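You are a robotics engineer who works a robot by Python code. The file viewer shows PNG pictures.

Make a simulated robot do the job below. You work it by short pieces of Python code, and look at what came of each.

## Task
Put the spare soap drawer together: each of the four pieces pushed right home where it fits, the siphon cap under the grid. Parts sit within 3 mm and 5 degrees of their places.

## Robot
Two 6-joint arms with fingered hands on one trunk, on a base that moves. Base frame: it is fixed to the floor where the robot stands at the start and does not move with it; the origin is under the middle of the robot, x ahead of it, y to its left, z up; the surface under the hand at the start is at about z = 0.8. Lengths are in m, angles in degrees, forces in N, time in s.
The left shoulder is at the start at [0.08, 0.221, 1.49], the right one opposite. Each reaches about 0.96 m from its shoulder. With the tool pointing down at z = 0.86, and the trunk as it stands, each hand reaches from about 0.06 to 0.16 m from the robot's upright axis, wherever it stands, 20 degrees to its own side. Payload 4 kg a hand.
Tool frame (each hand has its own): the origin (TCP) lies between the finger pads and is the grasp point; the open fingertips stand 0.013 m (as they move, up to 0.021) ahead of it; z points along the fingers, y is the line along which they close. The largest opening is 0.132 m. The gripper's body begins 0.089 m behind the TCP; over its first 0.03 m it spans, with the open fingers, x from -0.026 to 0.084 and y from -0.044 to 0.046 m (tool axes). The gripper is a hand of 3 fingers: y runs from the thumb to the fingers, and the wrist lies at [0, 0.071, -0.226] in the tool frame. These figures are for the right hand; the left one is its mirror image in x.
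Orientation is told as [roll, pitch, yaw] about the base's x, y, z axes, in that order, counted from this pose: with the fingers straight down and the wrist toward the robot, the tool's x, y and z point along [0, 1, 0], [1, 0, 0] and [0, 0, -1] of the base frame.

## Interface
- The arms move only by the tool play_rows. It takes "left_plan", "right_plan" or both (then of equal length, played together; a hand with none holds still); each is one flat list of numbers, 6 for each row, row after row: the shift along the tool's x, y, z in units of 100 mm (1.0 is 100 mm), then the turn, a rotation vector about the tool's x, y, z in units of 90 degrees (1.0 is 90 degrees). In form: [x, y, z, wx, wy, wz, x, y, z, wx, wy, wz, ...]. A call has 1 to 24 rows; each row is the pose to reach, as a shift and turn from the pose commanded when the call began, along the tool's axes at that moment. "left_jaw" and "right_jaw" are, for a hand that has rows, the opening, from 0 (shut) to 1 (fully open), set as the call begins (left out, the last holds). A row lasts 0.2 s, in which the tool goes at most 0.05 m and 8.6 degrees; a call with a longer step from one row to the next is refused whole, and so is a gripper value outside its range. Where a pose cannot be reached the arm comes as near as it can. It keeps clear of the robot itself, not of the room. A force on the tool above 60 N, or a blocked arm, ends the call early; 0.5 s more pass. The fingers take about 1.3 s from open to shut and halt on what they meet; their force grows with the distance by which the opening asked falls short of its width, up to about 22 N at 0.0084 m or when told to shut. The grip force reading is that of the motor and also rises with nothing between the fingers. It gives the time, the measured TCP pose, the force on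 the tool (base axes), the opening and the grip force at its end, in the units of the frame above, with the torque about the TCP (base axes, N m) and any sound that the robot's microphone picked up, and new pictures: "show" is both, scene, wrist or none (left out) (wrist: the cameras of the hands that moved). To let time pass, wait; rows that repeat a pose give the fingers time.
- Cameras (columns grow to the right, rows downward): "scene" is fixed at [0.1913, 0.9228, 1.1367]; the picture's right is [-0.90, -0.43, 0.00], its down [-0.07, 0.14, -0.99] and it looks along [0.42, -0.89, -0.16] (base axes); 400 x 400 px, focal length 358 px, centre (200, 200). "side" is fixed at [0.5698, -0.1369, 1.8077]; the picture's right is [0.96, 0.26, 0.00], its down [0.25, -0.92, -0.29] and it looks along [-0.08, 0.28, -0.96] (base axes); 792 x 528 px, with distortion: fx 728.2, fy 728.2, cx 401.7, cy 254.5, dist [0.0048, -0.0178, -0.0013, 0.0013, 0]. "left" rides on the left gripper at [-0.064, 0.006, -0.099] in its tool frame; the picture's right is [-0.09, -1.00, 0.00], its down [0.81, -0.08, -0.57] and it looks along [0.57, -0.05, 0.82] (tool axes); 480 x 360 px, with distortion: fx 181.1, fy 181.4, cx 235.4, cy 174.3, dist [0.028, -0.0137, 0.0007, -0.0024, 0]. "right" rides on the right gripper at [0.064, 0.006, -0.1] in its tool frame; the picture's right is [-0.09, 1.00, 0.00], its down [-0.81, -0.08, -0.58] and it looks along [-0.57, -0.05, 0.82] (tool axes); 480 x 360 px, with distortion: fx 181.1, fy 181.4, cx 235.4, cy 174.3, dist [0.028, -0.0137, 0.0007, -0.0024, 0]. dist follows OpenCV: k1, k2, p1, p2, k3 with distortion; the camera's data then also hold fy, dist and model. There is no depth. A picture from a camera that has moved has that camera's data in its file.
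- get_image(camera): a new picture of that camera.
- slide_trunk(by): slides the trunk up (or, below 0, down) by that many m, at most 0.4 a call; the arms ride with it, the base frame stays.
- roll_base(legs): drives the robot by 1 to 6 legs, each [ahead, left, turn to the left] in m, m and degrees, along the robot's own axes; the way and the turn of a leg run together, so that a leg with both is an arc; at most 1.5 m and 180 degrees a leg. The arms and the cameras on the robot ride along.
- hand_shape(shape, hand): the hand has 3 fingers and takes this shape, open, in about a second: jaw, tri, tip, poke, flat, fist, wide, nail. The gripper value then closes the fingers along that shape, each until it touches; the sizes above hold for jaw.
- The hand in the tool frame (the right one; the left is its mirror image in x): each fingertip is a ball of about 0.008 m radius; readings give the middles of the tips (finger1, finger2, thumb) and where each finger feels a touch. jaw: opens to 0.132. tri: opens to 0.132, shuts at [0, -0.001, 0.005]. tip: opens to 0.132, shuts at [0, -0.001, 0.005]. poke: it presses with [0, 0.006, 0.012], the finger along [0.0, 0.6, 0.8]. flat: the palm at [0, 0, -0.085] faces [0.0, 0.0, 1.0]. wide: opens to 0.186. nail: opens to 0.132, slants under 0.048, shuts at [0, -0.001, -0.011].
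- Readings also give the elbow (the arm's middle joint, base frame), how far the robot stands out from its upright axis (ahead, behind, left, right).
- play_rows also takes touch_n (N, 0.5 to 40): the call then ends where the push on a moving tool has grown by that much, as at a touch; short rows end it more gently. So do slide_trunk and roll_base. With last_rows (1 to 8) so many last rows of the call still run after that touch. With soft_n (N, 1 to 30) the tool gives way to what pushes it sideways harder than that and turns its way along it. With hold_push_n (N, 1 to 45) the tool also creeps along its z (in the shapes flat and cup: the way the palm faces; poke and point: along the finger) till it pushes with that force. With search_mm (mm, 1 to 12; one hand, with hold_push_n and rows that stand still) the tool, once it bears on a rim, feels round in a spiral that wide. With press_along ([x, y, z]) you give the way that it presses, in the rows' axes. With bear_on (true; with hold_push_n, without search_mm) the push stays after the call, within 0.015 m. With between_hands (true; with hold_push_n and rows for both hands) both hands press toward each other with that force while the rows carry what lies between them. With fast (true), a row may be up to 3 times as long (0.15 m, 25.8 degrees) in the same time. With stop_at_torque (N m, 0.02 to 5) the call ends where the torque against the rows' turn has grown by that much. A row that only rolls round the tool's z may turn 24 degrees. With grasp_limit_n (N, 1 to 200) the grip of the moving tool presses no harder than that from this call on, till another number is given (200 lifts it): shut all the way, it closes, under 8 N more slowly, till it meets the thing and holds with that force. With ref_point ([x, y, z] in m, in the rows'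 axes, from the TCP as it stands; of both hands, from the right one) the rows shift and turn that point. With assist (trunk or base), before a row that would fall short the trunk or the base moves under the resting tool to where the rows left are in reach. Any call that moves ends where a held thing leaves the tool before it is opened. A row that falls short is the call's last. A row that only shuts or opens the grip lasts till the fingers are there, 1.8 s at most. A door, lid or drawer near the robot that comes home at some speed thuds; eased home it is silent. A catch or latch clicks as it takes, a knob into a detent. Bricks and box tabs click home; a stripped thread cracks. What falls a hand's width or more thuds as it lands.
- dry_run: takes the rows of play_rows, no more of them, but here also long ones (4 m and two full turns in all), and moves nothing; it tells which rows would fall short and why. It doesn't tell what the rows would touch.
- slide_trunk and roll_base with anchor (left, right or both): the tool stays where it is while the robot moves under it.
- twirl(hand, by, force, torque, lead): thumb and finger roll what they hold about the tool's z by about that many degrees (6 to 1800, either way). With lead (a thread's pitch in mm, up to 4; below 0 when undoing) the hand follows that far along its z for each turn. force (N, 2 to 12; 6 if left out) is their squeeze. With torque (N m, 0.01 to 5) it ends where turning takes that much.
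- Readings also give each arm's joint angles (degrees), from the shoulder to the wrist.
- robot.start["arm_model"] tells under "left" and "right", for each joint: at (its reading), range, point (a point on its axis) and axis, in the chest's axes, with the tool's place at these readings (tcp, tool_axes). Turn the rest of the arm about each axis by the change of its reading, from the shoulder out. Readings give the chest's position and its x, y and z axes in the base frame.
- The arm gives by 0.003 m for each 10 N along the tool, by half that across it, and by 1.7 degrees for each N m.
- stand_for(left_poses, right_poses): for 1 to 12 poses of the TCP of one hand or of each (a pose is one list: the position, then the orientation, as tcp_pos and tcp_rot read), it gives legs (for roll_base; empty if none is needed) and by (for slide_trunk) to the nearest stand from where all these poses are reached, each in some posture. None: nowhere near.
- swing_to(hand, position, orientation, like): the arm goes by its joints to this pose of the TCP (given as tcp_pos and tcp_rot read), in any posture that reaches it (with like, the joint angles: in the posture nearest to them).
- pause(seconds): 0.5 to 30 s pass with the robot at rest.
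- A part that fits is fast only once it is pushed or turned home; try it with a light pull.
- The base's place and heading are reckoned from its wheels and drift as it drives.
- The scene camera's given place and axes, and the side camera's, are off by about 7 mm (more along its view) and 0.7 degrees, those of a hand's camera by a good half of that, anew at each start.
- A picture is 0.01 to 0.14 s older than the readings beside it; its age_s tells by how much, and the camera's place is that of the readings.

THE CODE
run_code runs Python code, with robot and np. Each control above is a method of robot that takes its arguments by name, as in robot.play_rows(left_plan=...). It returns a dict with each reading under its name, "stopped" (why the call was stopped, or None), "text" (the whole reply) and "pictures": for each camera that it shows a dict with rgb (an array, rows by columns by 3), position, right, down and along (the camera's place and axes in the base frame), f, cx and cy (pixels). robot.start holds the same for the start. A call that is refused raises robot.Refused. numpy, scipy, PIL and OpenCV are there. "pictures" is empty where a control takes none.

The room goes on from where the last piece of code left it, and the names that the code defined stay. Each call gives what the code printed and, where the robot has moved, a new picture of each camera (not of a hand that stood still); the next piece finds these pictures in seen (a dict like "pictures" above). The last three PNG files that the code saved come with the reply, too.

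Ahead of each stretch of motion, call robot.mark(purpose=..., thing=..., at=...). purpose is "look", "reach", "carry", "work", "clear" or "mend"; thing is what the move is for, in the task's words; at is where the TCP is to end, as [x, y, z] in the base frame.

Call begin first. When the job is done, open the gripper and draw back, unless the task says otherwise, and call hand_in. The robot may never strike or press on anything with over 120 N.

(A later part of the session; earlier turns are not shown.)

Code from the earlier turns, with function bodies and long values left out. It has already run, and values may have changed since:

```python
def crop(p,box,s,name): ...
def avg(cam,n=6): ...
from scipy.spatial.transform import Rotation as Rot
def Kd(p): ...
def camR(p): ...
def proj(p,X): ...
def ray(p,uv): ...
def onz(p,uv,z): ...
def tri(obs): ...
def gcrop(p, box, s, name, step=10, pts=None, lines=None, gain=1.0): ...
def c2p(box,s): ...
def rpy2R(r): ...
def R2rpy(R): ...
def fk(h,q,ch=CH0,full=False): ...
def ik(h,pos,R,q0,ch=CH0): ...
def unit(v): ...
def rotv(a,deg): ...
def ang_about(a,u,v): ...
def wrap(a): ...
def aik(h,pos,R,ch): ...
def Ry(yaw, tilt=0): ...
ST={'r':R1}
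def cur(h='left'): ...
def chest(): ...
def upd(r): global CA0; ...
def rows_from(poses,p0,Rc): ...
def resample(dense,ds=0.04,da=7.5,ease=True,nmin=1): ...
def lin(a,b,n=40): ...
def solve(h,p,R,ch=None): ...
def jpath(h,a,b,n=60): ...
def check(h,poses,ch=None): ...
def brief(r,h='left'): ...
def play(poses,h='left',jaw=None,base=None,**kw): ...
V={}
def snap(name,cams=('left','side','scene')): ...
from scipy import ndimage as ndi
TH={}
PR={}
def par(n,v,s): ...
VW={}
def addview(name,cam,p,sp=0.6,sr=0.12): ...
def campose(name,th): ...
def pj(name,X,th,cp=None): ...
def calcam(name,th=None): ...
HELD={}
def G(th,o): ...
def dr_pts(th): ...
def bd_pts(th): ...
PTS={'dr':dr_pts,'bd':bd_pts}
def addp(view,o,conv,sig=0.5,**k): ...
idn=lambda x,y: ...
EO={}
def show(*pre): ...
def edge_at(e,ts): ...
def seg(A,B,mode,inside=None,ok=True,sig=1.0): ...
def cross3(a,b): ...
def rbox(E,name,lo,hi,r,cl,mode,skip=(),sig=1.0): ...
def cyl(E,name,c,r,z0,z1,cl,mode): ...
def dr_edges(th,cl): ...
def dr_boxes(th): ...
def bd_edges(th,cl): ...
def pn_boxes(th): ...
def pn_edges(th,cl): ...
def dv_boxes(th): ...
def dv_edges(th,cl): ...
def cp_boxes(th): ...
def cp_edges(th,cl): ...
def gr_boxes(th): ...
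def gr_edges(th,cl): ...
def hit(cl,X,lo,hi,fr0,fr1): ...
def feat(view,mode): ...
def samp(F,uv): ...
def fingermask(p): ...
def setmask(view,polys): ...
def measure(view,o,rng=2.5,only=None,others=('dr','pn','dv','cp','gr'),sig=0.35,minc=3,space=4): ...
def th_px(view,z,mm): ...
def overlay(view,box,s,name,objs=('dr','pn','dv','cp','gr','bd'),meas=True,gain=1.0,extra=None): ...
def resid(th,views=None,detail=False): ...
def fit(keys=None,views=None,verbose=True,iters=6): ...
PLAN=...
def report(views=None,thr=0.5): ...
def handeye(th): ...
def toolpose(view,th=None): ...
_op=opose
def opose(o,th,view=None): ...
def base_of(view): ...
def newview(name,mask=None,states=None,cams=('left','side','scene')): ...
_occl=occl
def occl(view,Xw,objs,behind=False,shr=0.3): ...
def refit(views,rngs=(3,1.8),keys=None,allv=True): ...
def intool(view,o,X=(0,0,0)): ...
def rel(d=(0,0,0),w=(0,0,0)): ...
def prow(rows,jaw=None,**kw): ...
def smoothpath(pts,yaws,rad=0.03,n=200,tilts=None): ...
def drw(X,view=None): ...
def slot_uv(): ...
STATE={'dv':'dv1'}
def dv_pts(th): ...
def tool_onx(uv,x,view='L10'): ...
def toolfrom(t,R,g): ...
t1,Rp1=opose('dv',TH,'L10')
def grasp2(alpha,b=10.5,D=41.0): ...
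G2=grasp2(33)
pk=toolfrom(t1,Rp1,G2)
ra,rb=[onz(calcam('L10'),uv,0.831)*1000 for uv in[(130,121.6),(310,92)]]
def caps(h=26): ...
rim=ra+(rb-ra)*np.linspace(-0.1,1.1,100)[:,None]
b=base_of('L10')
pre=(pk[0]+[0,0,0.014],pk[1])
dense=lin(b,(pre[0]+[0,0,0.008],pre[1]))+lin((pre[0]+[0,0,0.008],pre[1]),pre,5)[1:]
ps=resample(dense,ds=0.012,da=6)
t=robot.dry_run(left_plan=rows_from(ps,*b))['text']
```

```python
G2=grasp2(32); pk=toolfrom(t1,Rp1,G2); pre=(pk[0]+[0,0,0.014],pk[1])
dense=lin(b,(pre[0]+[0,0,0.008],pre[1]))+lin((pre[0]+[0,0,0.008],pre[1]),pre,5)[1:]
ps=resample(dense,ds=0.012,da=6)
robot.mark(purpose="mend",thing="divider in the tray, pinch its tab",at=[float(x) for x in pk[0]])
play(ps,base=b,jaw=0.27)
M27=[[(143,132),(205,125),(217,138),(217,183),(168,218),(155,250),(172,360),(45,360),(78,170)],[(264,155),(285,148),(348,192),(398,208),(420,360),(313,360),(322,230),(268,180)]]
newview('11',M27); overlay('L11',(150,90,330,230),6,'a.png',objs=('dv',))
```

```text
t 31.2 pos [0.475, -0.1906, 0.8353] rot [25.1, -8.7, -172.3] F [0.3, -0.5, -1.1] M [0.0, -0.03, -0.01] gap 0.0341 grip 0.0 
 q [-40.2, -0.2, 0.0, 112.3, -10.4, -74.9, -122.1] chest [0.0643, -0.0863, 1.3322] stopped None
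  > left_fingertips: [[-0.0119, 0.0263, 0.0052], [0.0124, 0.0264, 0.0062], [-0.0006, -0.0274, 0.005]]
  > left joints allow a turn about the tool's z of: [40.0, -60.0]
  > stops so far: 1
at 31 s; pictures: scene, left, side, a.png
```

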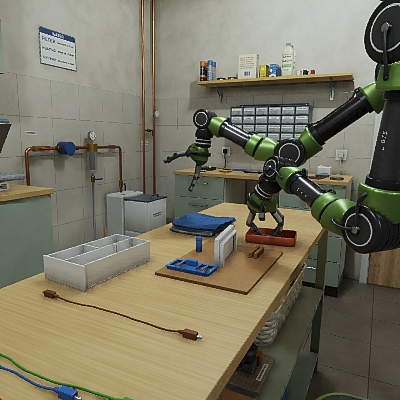

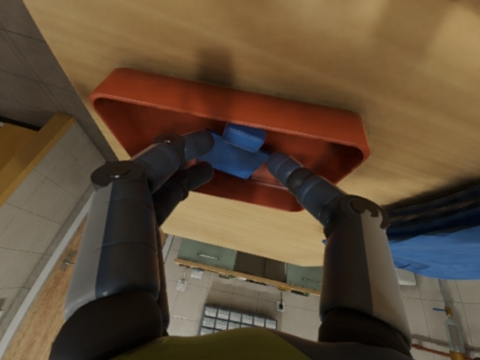

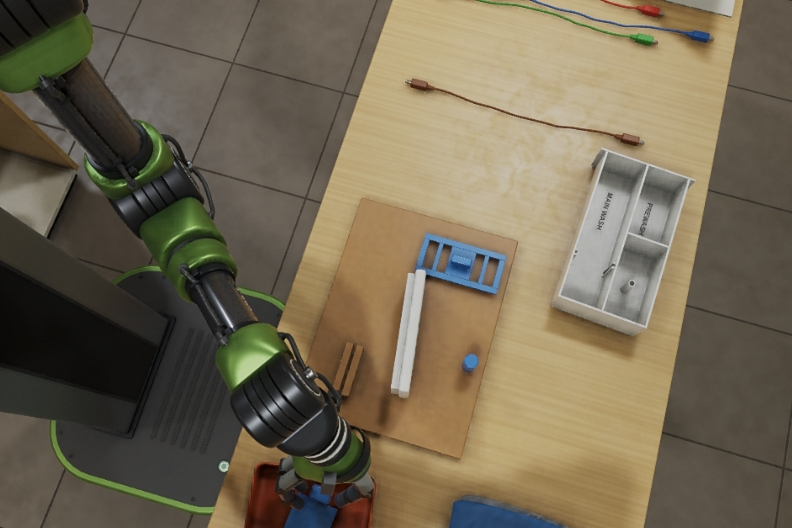

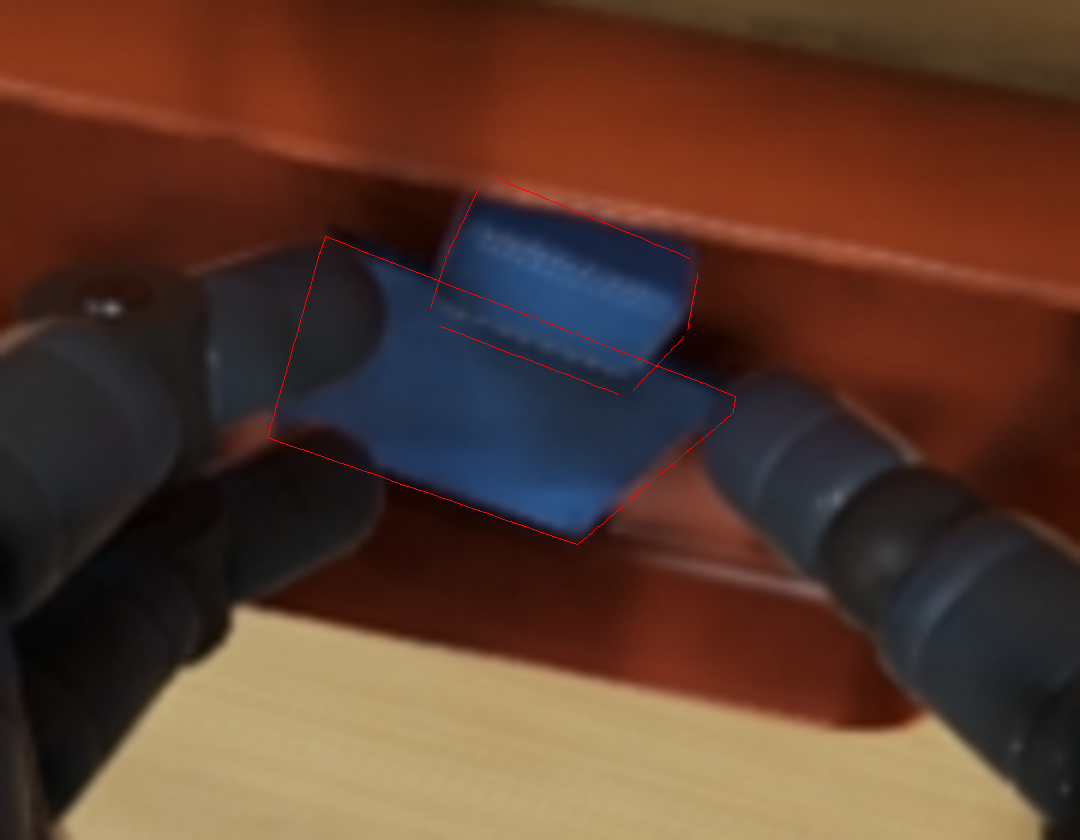

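```python
setmask('L11',M27+[[(150,90),(330,90),(330,142),(230,125),(150,107)]])
PLAN['L11']=['dv']; refit(['L11'],(3,1.8)); show('dv1','L11','dv.W','dv.Lt')
t1,Rp1=opose('dv',TH,'L11'); pk=toolfrom(t1,Rp1,G2); b=base_of('L11'); print(b[0],pk[0],R2rpy(b[1]),R2rpy(pk[1]))
g1=(pk[0]+[0,0,0.006],pk[1]); g2=(pk[0]-[0,0,0.005],pk[1])
ps=resample(lin(b,g1),ds=0.004,ease=False)+resample(lin(g1,g2),ds=0.0015,ease=False)
r=play(ps,base=b,touch_n=2.0)
newview('12',M27); overlay('L12',(150,90,330,230),6,'a.png',objs=('dv',))
tp,tR=toolpose('L12'); print(tp,[ (Rp1.T@(tp+tR@(np.array(x)*1000)-t1)).round(1) for x in r['left_fingertips']])
```

```text
rms 0.48 n 2547 it 1
rms 0.47 n 2547 it 1
dv.W 56.16(0.33)  dv.Lt 27.27(0.27)  dv1.x 466.61(0.67)  dv1.y -254.92(0.99)  dv1.z 807.16(1.01)  dv1.a -7.28(0.33)  dv1.tx -84.58(0.43)  dv1.ty 0.08(0.40)  L11.p0 -0.10(0.37)  L11.r0 -0.06(0.09)  L11.p1 0.39(0.41)  L11.r1 0.01(0.09)  L11.p2 -0.28(0.48)  L11.r2 -0.00(0.10)
[ 0.4771 -0.1914  0.8355] [ 0.4765 -0.193   0.8216] [  25.219    -8.736  -172.3839] [  25.2414   -8.7305 -172.3995]
t 33.6 pos [0.4749, -0.1927, 0.8234] rot [25.1, -8.7, -172.4] F [-0.5, 0.0, 0.0] M [0.01, -0.01, -0.01] gap 0.0345 grip 0.0 
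 q [-40.5, -0.7, 0.0, 110.8, -10.8, -73.0, -121.5] chest [0.0642, -0.0862, 1.3322] stopped stopped in row 9 (left hand): the force on the tool changed by as much as was asked; the commanded pose now lies on the row's line, as far along as the tool got
  > left_fingertips: [[-0.0119, 0.0263, 0.0052], [0.0124, 0.0264, 0.0062], [-0.0004, -0.0268, 0.0037]]
  > left joints allow a turn about the tool's z of: [40.0, -60.0]
  > stops so far: 1
  > stopped in row 9 (left hand): the force on the tool changed by as much as was asked; the commanded pose now lies on the row's line, as far along as the tool got
[ 475.5429 -192.5028  825.0826] [array([-27.9,  -6.1,  65.2]), array([-20.8, -17.4,  44.8]), array([26.3, -3.9, 69.2])]
at 34 s; pictures: scene, left, side, a.png
```

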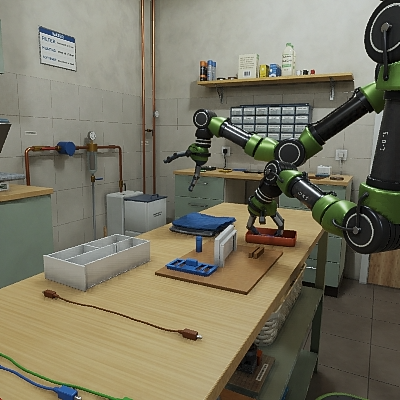

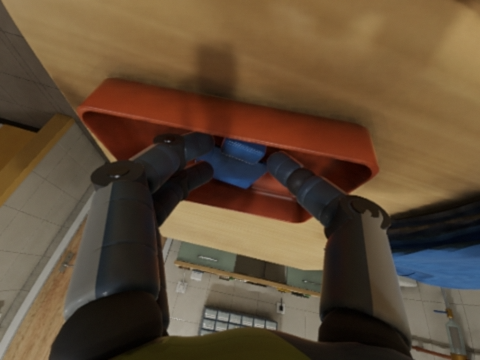

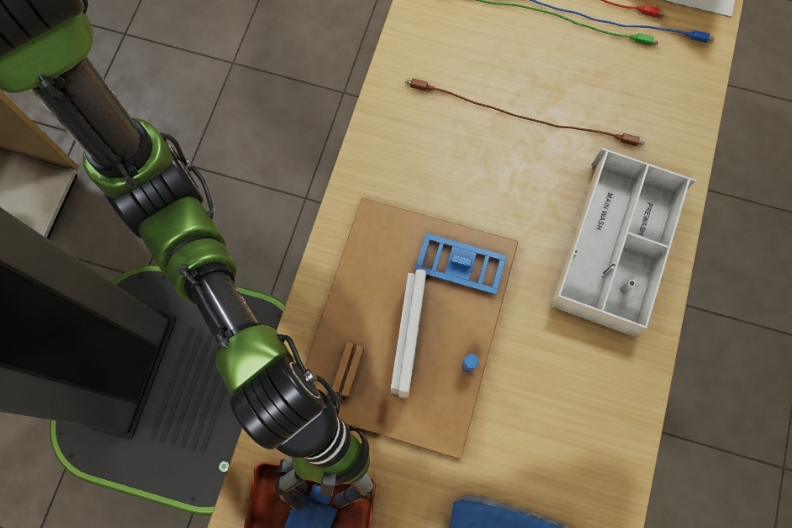

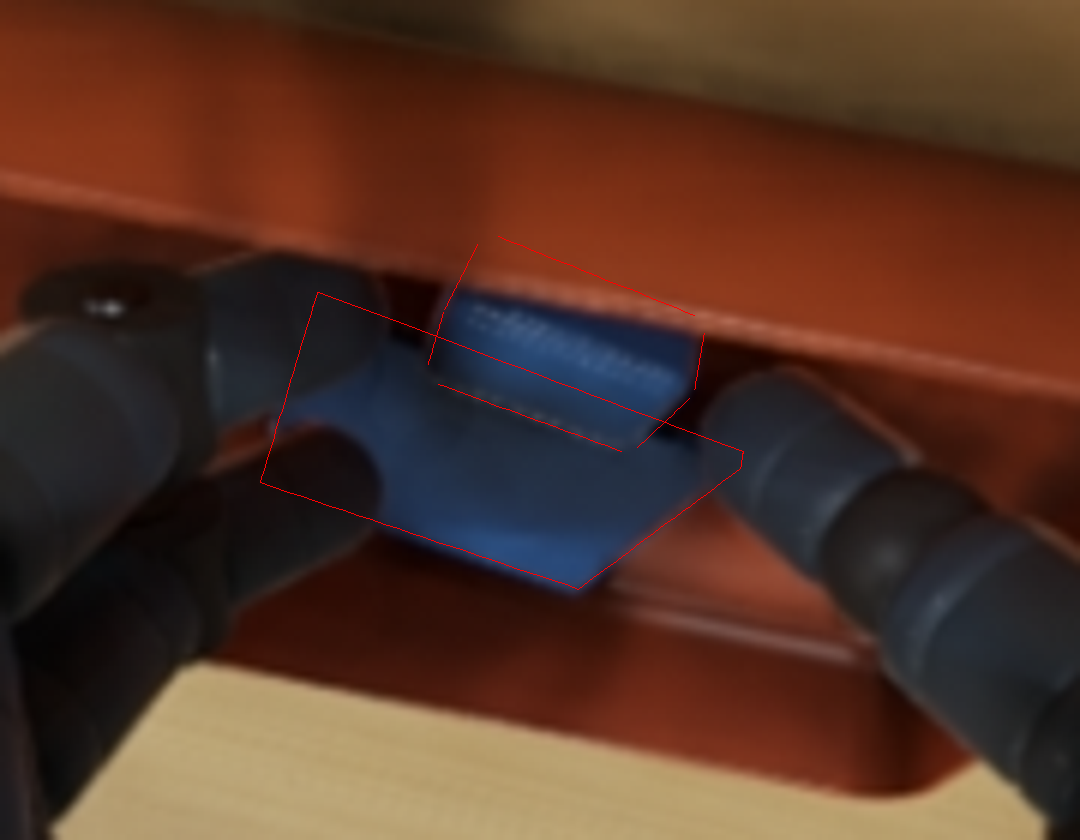

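```python
def wrel(d,w=(0,0,0)):
    R=cur()[1]; return rel(R.T@np.array(d,float),R.T@np.array(w,float))
r=prow([wrel((0.3,0,-1.0))]+[wrel((0.5,0,-1.9))]*7,jaw=0,grasp_limit_n=6)
newview('13',M27); overlay('L13',(150,90,330,230),6,'a.png',objs=('dv',),gain=1.5)
tp,tR=toolpose('L13'); print(tp,[ (Rp1.T@(tp+tR@(np.array(x)*1000)-t1)).round(1) for x in r['left_fingertips']])
```

```text
t 35.4 pos [0.475, -0.1913, 0.822] rot [25.1, -8.7, -172.4] F [0.4, -0.2, 1.4] M [0.01, -0.01, -0.01] gap 0.0175 grip 2.8 
 q [-40.4, -0.7, 0.0, 110.6, -10.7, -72.7, -121.5] chest [0.0642, -0.0862, 1.3322] stopped None
  > left_mean force: [0.3, -0.17, 1.71]
  > left_fingertips: [[-0.0119, 0.021, 0.0045], [0.0126, 0.0056, 0.0041], [-0.0005, -0.0196, 0.0035]]
  > left_touch: [[-0.0098, 0.0137, 0.0053], -, [-0.0029, -0.0144, 0.0058]]
  > left joints allow a turn about the tool's z of: [40.0, -60.0]
  > stops so far: 1
[ 476.5579 -191.4074  822.0758] [array([-21.9,  -2.7,  67.7]), array([  0. , -12.5,  51.6]), array([20.2, -2.1, 68.7])]
at 35 s; pictures: scene, left, side, a.png
```

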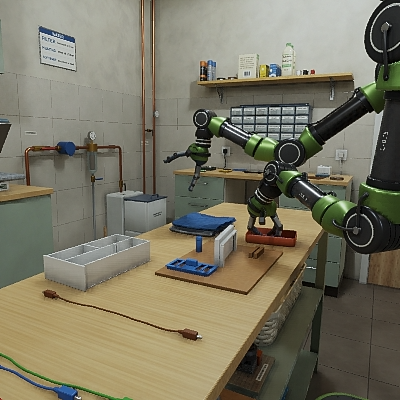

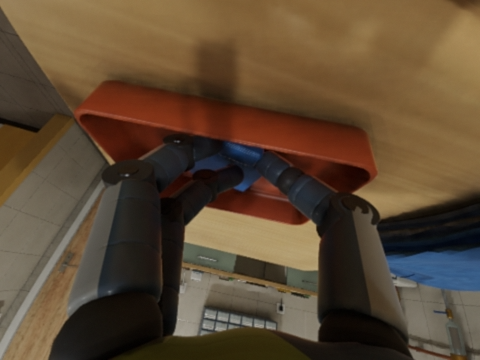

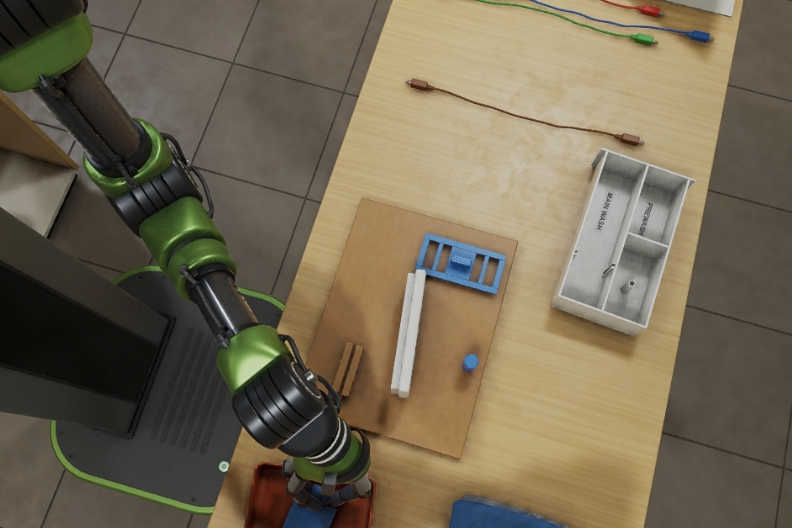

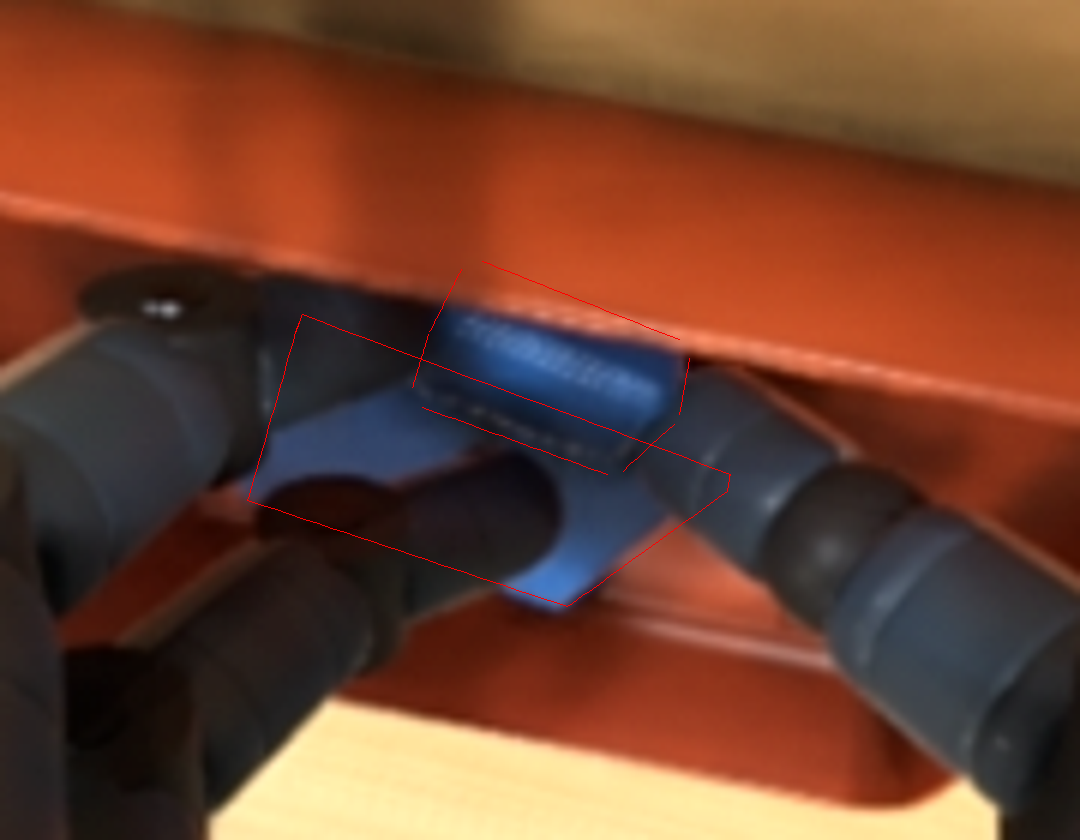

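```python
r=prow([wrel((0,0,z)) for z in(0,0.5,2,5,10,16,23,30,35)])
newview('14',M27); overlay('L14',(150,90,330,230),6,'a.png',objs=(),gain=1.3)
```

```text
t 37.7 pos [0.4761, -0.1934, 0.8568] rot [25.1, -8.7, -172.4] F [-0.6, 0.3, 0.3] M [-0.03, 0.03, 0.0] gap 0.0171 grip 3.1 
 q [-40.6, 0.9, 0.0, 114.8, -10.6, -78.5, -122.5] chest [0.0643, -0.0863, 1.3322] stopped None
  > left_fingertips: [[-0.0118, 0.0203, 0.0059], [0.0126, 0.0056, 0.0041], [-0.0005, -0.0196, 0.0035]]
  > left_touch: [[-0.0105, 0.0141, 0.0044], -, [-0.0016, -0.0122, 0.0041]]
  > left joints allow a turn about the tool's z of: [40.0, -50.0]
  > stops so far: 1
at 38 s; pictures: scene, left, side, a.png
```

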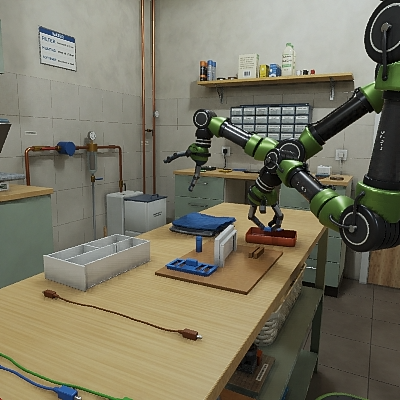

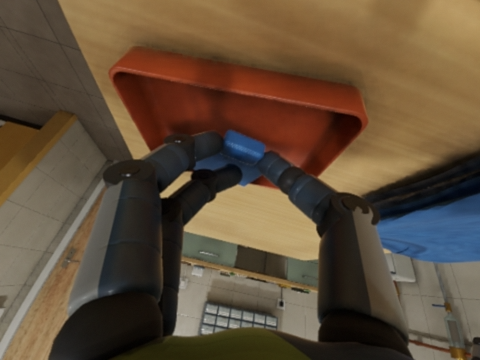

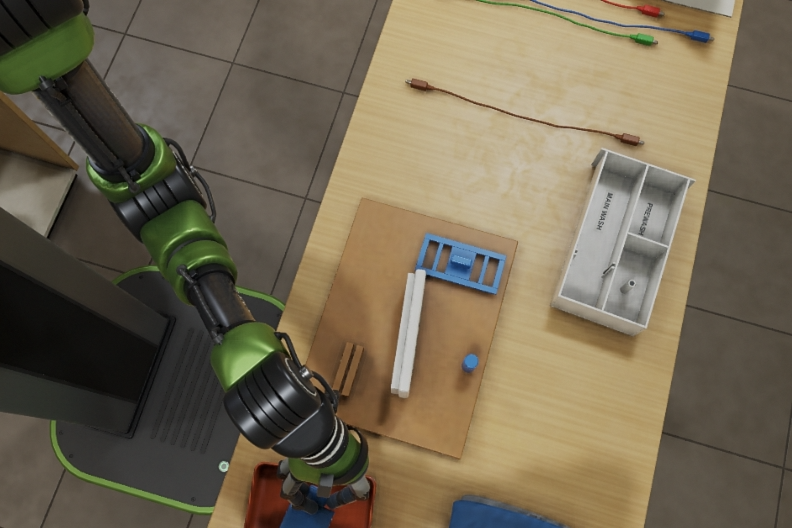

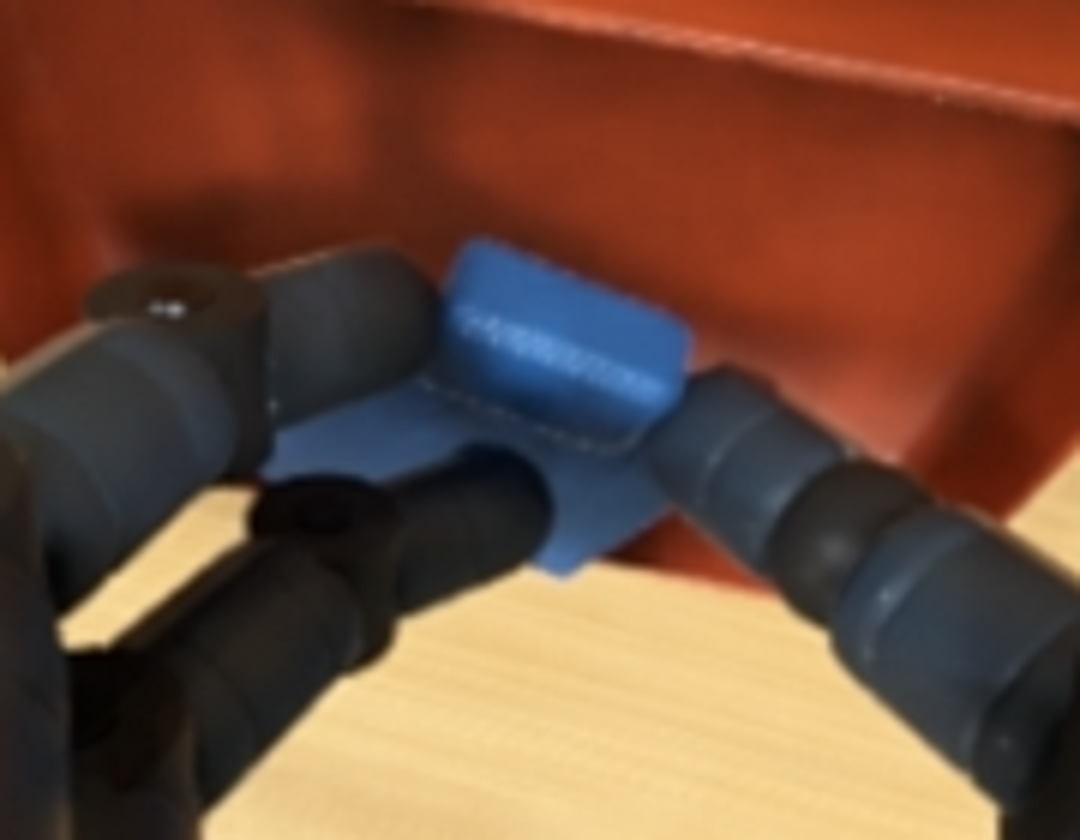

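```python
def mkheld(st,view,t,R,sp=1.5,sr=(3,3,3)):
    pos,Rc=campose(view,TH); HELD[st]=Rc.T@R; c=Rc.T@(t-pos)
    for k,x in zip('xyz',c): par(st+'.c'+k,x,sp)
    for i in range(3): par(st+'.r%d'%i,0,sr[i])
PIV={}
def opose(o,th,view=None):
    if o=='hand': return toolpose(view,th)
    t,R=_op(o,th,view); st=VW[view]['states'].get(o,o) if view else o
    return (t-R@PIV[st],R) if st in PIV else (t,R)
def hold(o,st,view,t,R,piv,sp=1.0,sr=(3,3,3),also=()):
    PIV[st]=np.array(piv,float); mkheld(st,view,t+R@PIV[st],R,sp,sr)
    for v in (view,)+tuple(also): VW[v]['states'][o]=st
def heldin(view,o):   # piece pose in the tool frame
    return intool(view,o)
def heldat(view,g):
    tp,tR=toolpose(view); return tp+tR@g[0],tR@g[1]
g13=heldin('L13','dv'); pivot=(0,-1.5,TH['dv.H']+11.5)
M14=[[(143,132),(214,128),(226,138),(222,156),(196,165),(196,168),(222,164),(238,163),(245,175),(238,186),(215,196),(190,215),(185,360),(45,360),(78,170)],[(262,153),(273,148),(345,192),(398,208),(420,360),(310,360),(315,225),(255,170)]]
setmask('L14',M14); hold('dv','dvA','L14',*heldat('L14',g13),pivot,1.5,(8,3,3))
addp('L14','dv',c2p((150,90),6),0.7,br=(563,578)); PLAN['L14']=['dv']
ks=lambda *p:[k for k in TH if k.startswith(p)]
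fit(ks('dvA.'),['L14']); refit(['L14'],(2.5,1.5),ks('dvA.'),False); show('dvA')
g14=heldin('L14','dv'); r=ST['r']
print([(g14[1].T@(np.array(x)*1000-g14[0])-[0,0,TH['dv.H']]).round(1) for x in r['left_fingertips']], [(g14[1].T@(np.array(x)*1000-g14[0])-[0,0,TH['dv.H']]).round(1) for x in [[-0.0105, 0.0141, 0.0044],[-0.0016, -0.0122, 0.0041]]])
print(opose('dv',TH,'L14'))
overlay('L14',(180,105,300,205),9,'a.png',objs=('dv',),gain=1.3)
```

```text
rms 0.24 n 8 it 1
rms 0.3 n 13 it 1
rms 0.27 n 13 it 0
dvA.cx 4.32(1.30)  dvA.cy -14.94(1.14)  dvA.cz 120.62(1.50)  dvA.r0 3.58(1.29)  dvA.r1 1.05(1.02)  dvA.r2 0.59(2.56)
[array([-20.9,  -1.6,  10.7]), array([  0.6, -13.8,  -3.6]), array([20.6, -2.5, 13.1])] [array([-14.5,  -2.4,  12.1]), array([13.2, -2.8, 11.8])]
(array([ 464.4757, -255.0091,  837.2156]), array([[ 0.9893,  0.0104,  0.1458],
       [-0.1456,  0.1547,  0.9772],
       [-0.0124, -0.9879,  0.1546]]))
at 38 s; pictures: a.png
```

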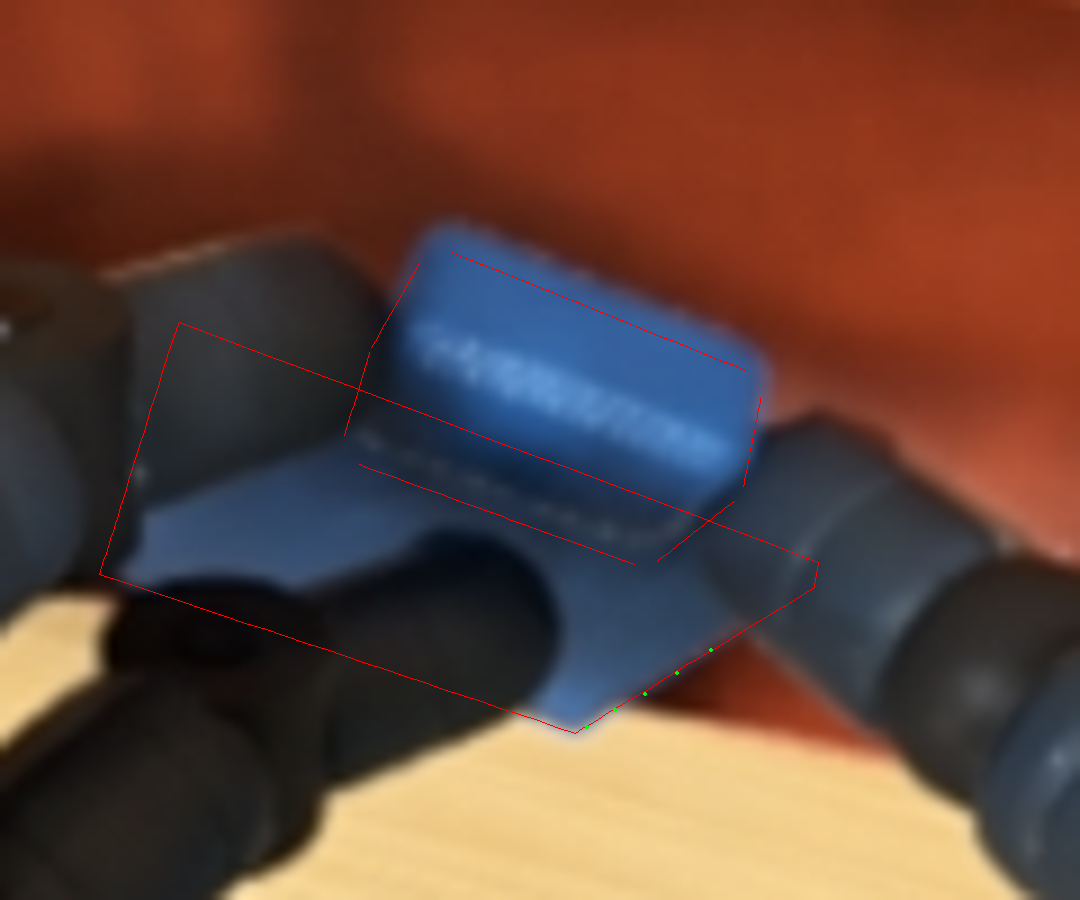

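```python
for k in 'xyz': PR['dvA.c'+k]=(PR['dvA.c'+k][0],2.5)
refit(['L14'],(5,3,1.5),ks('dvA.'),False); show('dvA')
g14=heldin('L14','dv')
print([(g14[1].T@(np.array(x)*1000-g14[0])-[0,0,TH['dv.H']]).round(1) for x in r['left_fingertips']])
overlay('L14',(180,105,300,205),9,'a.png',objs=('dv',),gain=1.3)
def toolfor(t,R,gin):  # tool pose that puts the held piece (gin, in tool frame) at t,R
    Rt=R@gin[1].T; return (t-Rt@gin[0])/1000,Rt
Rd=rotv([0,0,1],TH['dr.a']); end=toolfor(drw((*slot_uv(),73)),Rd,g14); b=base_of('L14')
rv=Rot.from_matrix(end[1]@b[1].T).as_rotvec(); print(np.degrees(rv),end[0])
pts=np.array([b[0],b[0]+[0.005,0.005,0.06],[0.58,-0.10,0.962],[0.70,0.06,0.952],end[0]]); fr=[0,0.14,0.36,0.85,1]
def pathfr(pts,fr,R0,rv,rad=0.03):
    d=smoothpath(pts,np.array(fr)*100,rad); out=[]
    pts=np.array(pts,float); s=np.r_[0,np.cumsum(np.linalg.norm(np.diff(pts,axis=0),axis=1))]; n=len(d); Y=np.interp(np.linspace(0,s[-1],n),s,fr)
    k=max(1,int(rad/s[-1]*n)); Y=ndi.uniform_filter1d(np.r_[2*Y[0]-Y[k:0:-1],Y,2*Y[-1]-Y[-2:-k-2:-1]],2*k+1)[k:-k]
    return [(p,Rot.from_rotvec(rv*y).as_matrix()@R0) for (p,_),y in zip(d,Y)]
ps=resample(pathfr(pts,fr,b[1],rv),ds=0.026,da=6.5); print(len(ps))
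for p,R in ps:
    q,mg,sl=solve('left',p,R); print(p.round(3),'wrist',(p+R@np.array([0,0.071,-0.226])).round(3),'plate',(p*1000+R@g14[0]).round(0),round(mg),q.round(0))
print(robot.dry_run(left_plan=rows_from(ps,*b))['text'])
```

```text
rms 0.27 n 13 it 1
rms 0.27 n 13 it 0
rms 0.27 n 13 it 0
dvA.cx 4.19(1.95)  dvA.cy -15.01(1.58)  dvA.cz 120.63(2.49)  dvA.r0 3.69(1.65)  dvA.r1 0.96(1.39)  dvA.r2 0.25(2.78)
[array([-20.7,  -1.7,  10.7]), array([  0.8, -13.9,  -3.6]), array([20.8, -2.4, 13.1])]
[ 80.3729 -10.0382   2.0898] [0.7517 0.1976 0.9439]
22
[ 0.477 -0.191  0.869] wrist [ 0.425 -0.11   1.086] plate [ 466. -253.  847.] 32 [ -41.    3.    0.  115.  -12.  -82. -124.]
[ 0.48  -0.189  0.895] wrist [ 0.425 -0.127  1.117] plate [ 469. -249.  867.] 26 [ -42.    6.    0.  116.  -16.  -89. -126.]
[ 0.489 -0.18   0.917] wrist [ 0.432 -0.137  1.142] plate [ 479. -238.  884.] 20 [ -43.   10.    0.  116.  -20.  -95. -130.]
[ 0.506 -0.165  0.928] wrist [ 0.447 -0.137  1.156] plate [ 496. -220.  892.] 18 [ -41.   12.    0.  116.  -22.  -97. -134.]
[ 0.524 -0.149  0.936] wrist [ 0.463 -0.134  1.165] plate [ 515. -202.  897.] 17 [ -40.   15.    0.  114.  -24.  -98. -138.]
[ 0.543 -0.133  0.945] wrist [ 0.48  -0.131  1.173] plate [ 533. -184.  903.] 16 [ -38.   17.    0.  113.  -25.  -99. -142.]
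[ 0.561 -0.117  0.953] wrist [ 0.497 -0.128  1.181] plate [ 552. -165.  908.] 15 [ -36.   19.    0.  111.  -27. -100. -145.]
[ 0.579 -0.099  0.959] wrist [ 0.513 -0.125  1.185] plate [ 570. -144.  911.] 15 [ -35.   21.    0.  109.  -29. -100. -149.]
[ 0.595 -0.08   0.961] wrist [ 0.527 -0.124  1.183] plate [ 587. -121.  909.] 16 [ -34.   22.    0.  107.  -33.  -99. -152.]
[ 0.611 -0.059  0.959] wrist [ 0.54  -0.123  1.176] plate [603. -95. 904.] 17 [ -33.   23.    0.  104.  -36.  -97. -155.]
[ 0.626 -0.039  0.958] wrist [ 0.553 -0.121  1.168] plate [619. -70. 900.] 14 [ -32.   24.    0.  101.  -40.  -95. -158.]
[ 0.641 -0.018  0.957] wrist [ 0.567 -0.119  1.158] plate [636. -44. 896.] 11 [ -31.   24.    0.   98.  -43.  -93. -161.]
[0.657 0.003 0.956] wrist [ 0.58  -0.116  1.146] plate [652. -18. 892.] 10 [ -30.   25.    0.   95.  -47.  -90. -162.]
[0.672 0.023 0.954] wrist [ 0.594 -0.112  1.132] plate [668.   8. 890.] 8 [ -28.   26.    0.   91.  -50.  -87. -164.]
[0.688 0.044 0.953] wrist [ 0.608 -0.106  1.118] plate [684.  35. 887.] 7 [ -27.   26.    0.   88.  -54.  -84. -165.]
[0.701 0.066 0.952] wrist [ 0.62  -0.095  1.105] plate [698.  61. 885.] 7 [ -26.   27.    0.   85.  -57.  -81. -165.]
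[0.711 0.089 0.95 ] wrist [ 0.629 -0.079  1.095] plate [708.  88. 884.] 6 [ -24.   26.    0.   84.  -59.  -78. -166.]
[0.72  0.113 0.949] wrist [ 0.638 -0.06   1.087] plate [718. 114. 882.] 5 [ -21.   26.    0.   82.  -60.  -76. -167.]
[0.729 0.137 0.947] wrist [ 0.646 -0.041  1.079] plate [727. 141. 881.] 4 [ -19.   26.    0.   81.  -61.  -73. -168.]
[0.738 0.162 0.946] wrist [ 0.655 -0.022  1.071] plate [736. 167. 880.] 4 [ -17.   26.    0.   79.  -62.  -70. -168.]
[0.747 0.186 0.945] wrist [ 0.664 -0.002  1.062] plate [746. 194. 878.] 4 [ -15.   27.    0.   77.  -63.  -67. -168.]
[0.752 0.198 0.944] wrist [0.668 0.007 1.058] plate [750. 207. 878.] 4 [ -14.   27.    0.   76.  -64.  -65. -168.]
every row is in reach
left fingertips at the last pose, as now bent (base frame): [[0.727, 0.209, 0.944], [0.748, 0.195, 0.93], [0.769, 0.205, 0.945]]
at 38 s; pictures: scene, side, a.png
```

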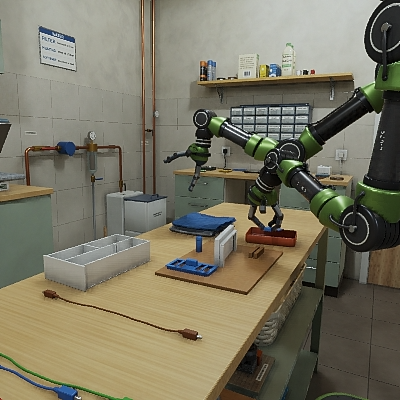

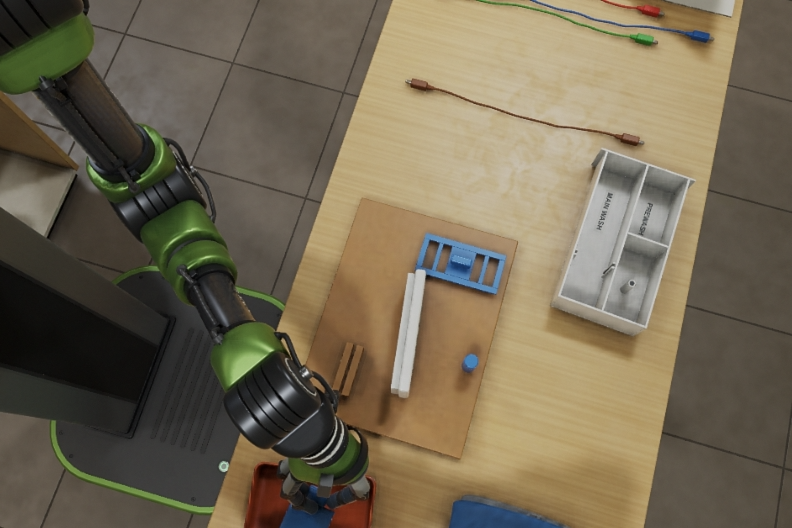

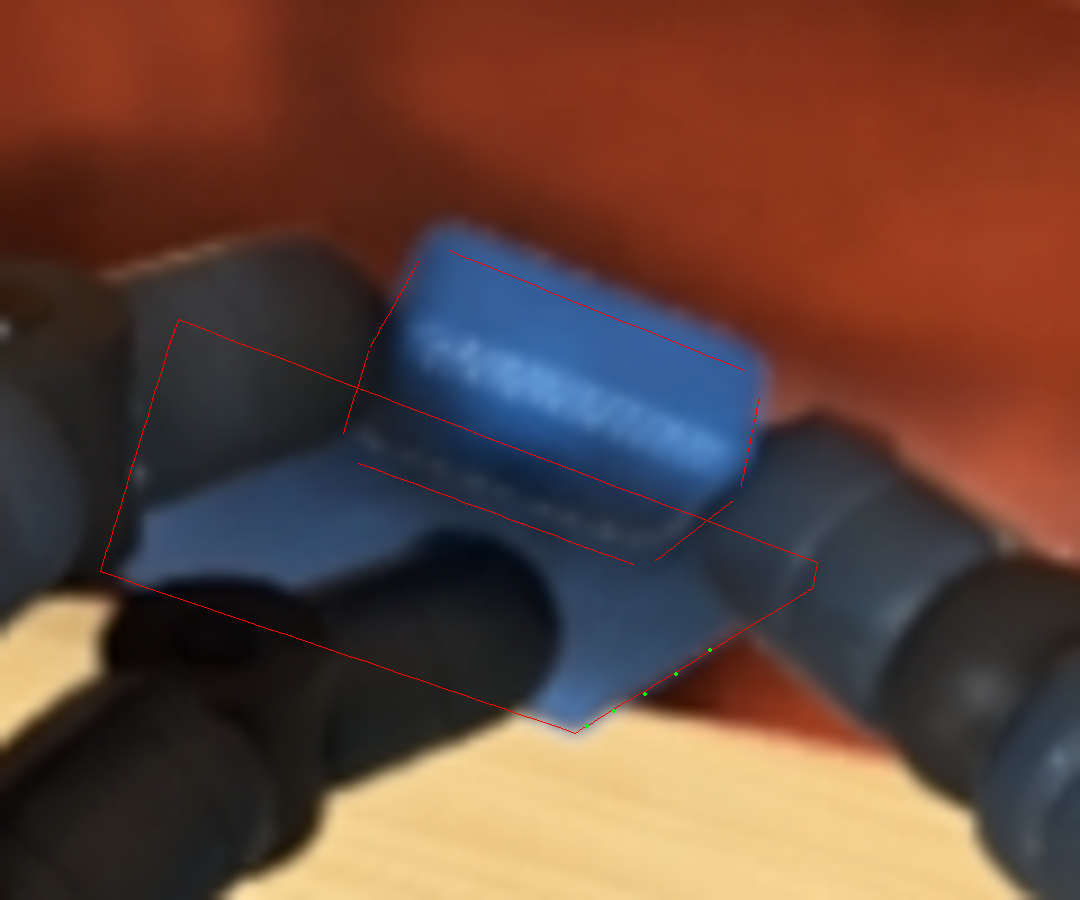

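```python
def occl(view,Xw,objs,behind=False,shr=0.3):
    return _occl(view,Xw,objs,behind,0.75 if shr==0 else 0.7)
robot.mark(purpose="carry",thing="divider",at=[0.752,0.198,0.885])
r=play(ps,base=b)
STATE={'dv':'dvB'}
newview('15',M14); hold('dv','dvB','L15',*heldat('L15',g14),pivot,2,(8,3,3),also=())
overlay('L15',(130,40,370,260),4.5,'a.png',objs=('dv','dr'),gain=1.1)
gcrop(V['15']['scene'],(60,190,180,290),9,'b.png'); gcrop(V['15']['side'],(540,200,690,350),7,'c.png')
```

```text
t 42.5 pos [0.7489, 0.1999, 0.9424] rot [-53.0, 14.0, -173.9] F [0.0, -0.2, -0.1] M [-0.02, 0.03, -0.02] gap 0.0169 grip 3.0 
 q [-13.6, 25.7, 0.0, 78.8, -63.9, -66.4, -168.7] chest [0.0652, -0.0847, 1.3319] stopped None
  > left_fingertips: [[-0.0118, 0.0203, 0.0059], [0.0126, 0.0056, 0.0041], [-0.0005, -0.0196, 0.0035]]
  > left_touch: [[-0.0097, 0.014, 0.0045], -, [-0.002, -0.0127, 0.0044]]
  > left joints allow a turn about the tool's z of: [0.0, -90.0]
  > stops so far: 1
at 43 s; pictures: scene, left, side, a.png, b.png, c.png
```

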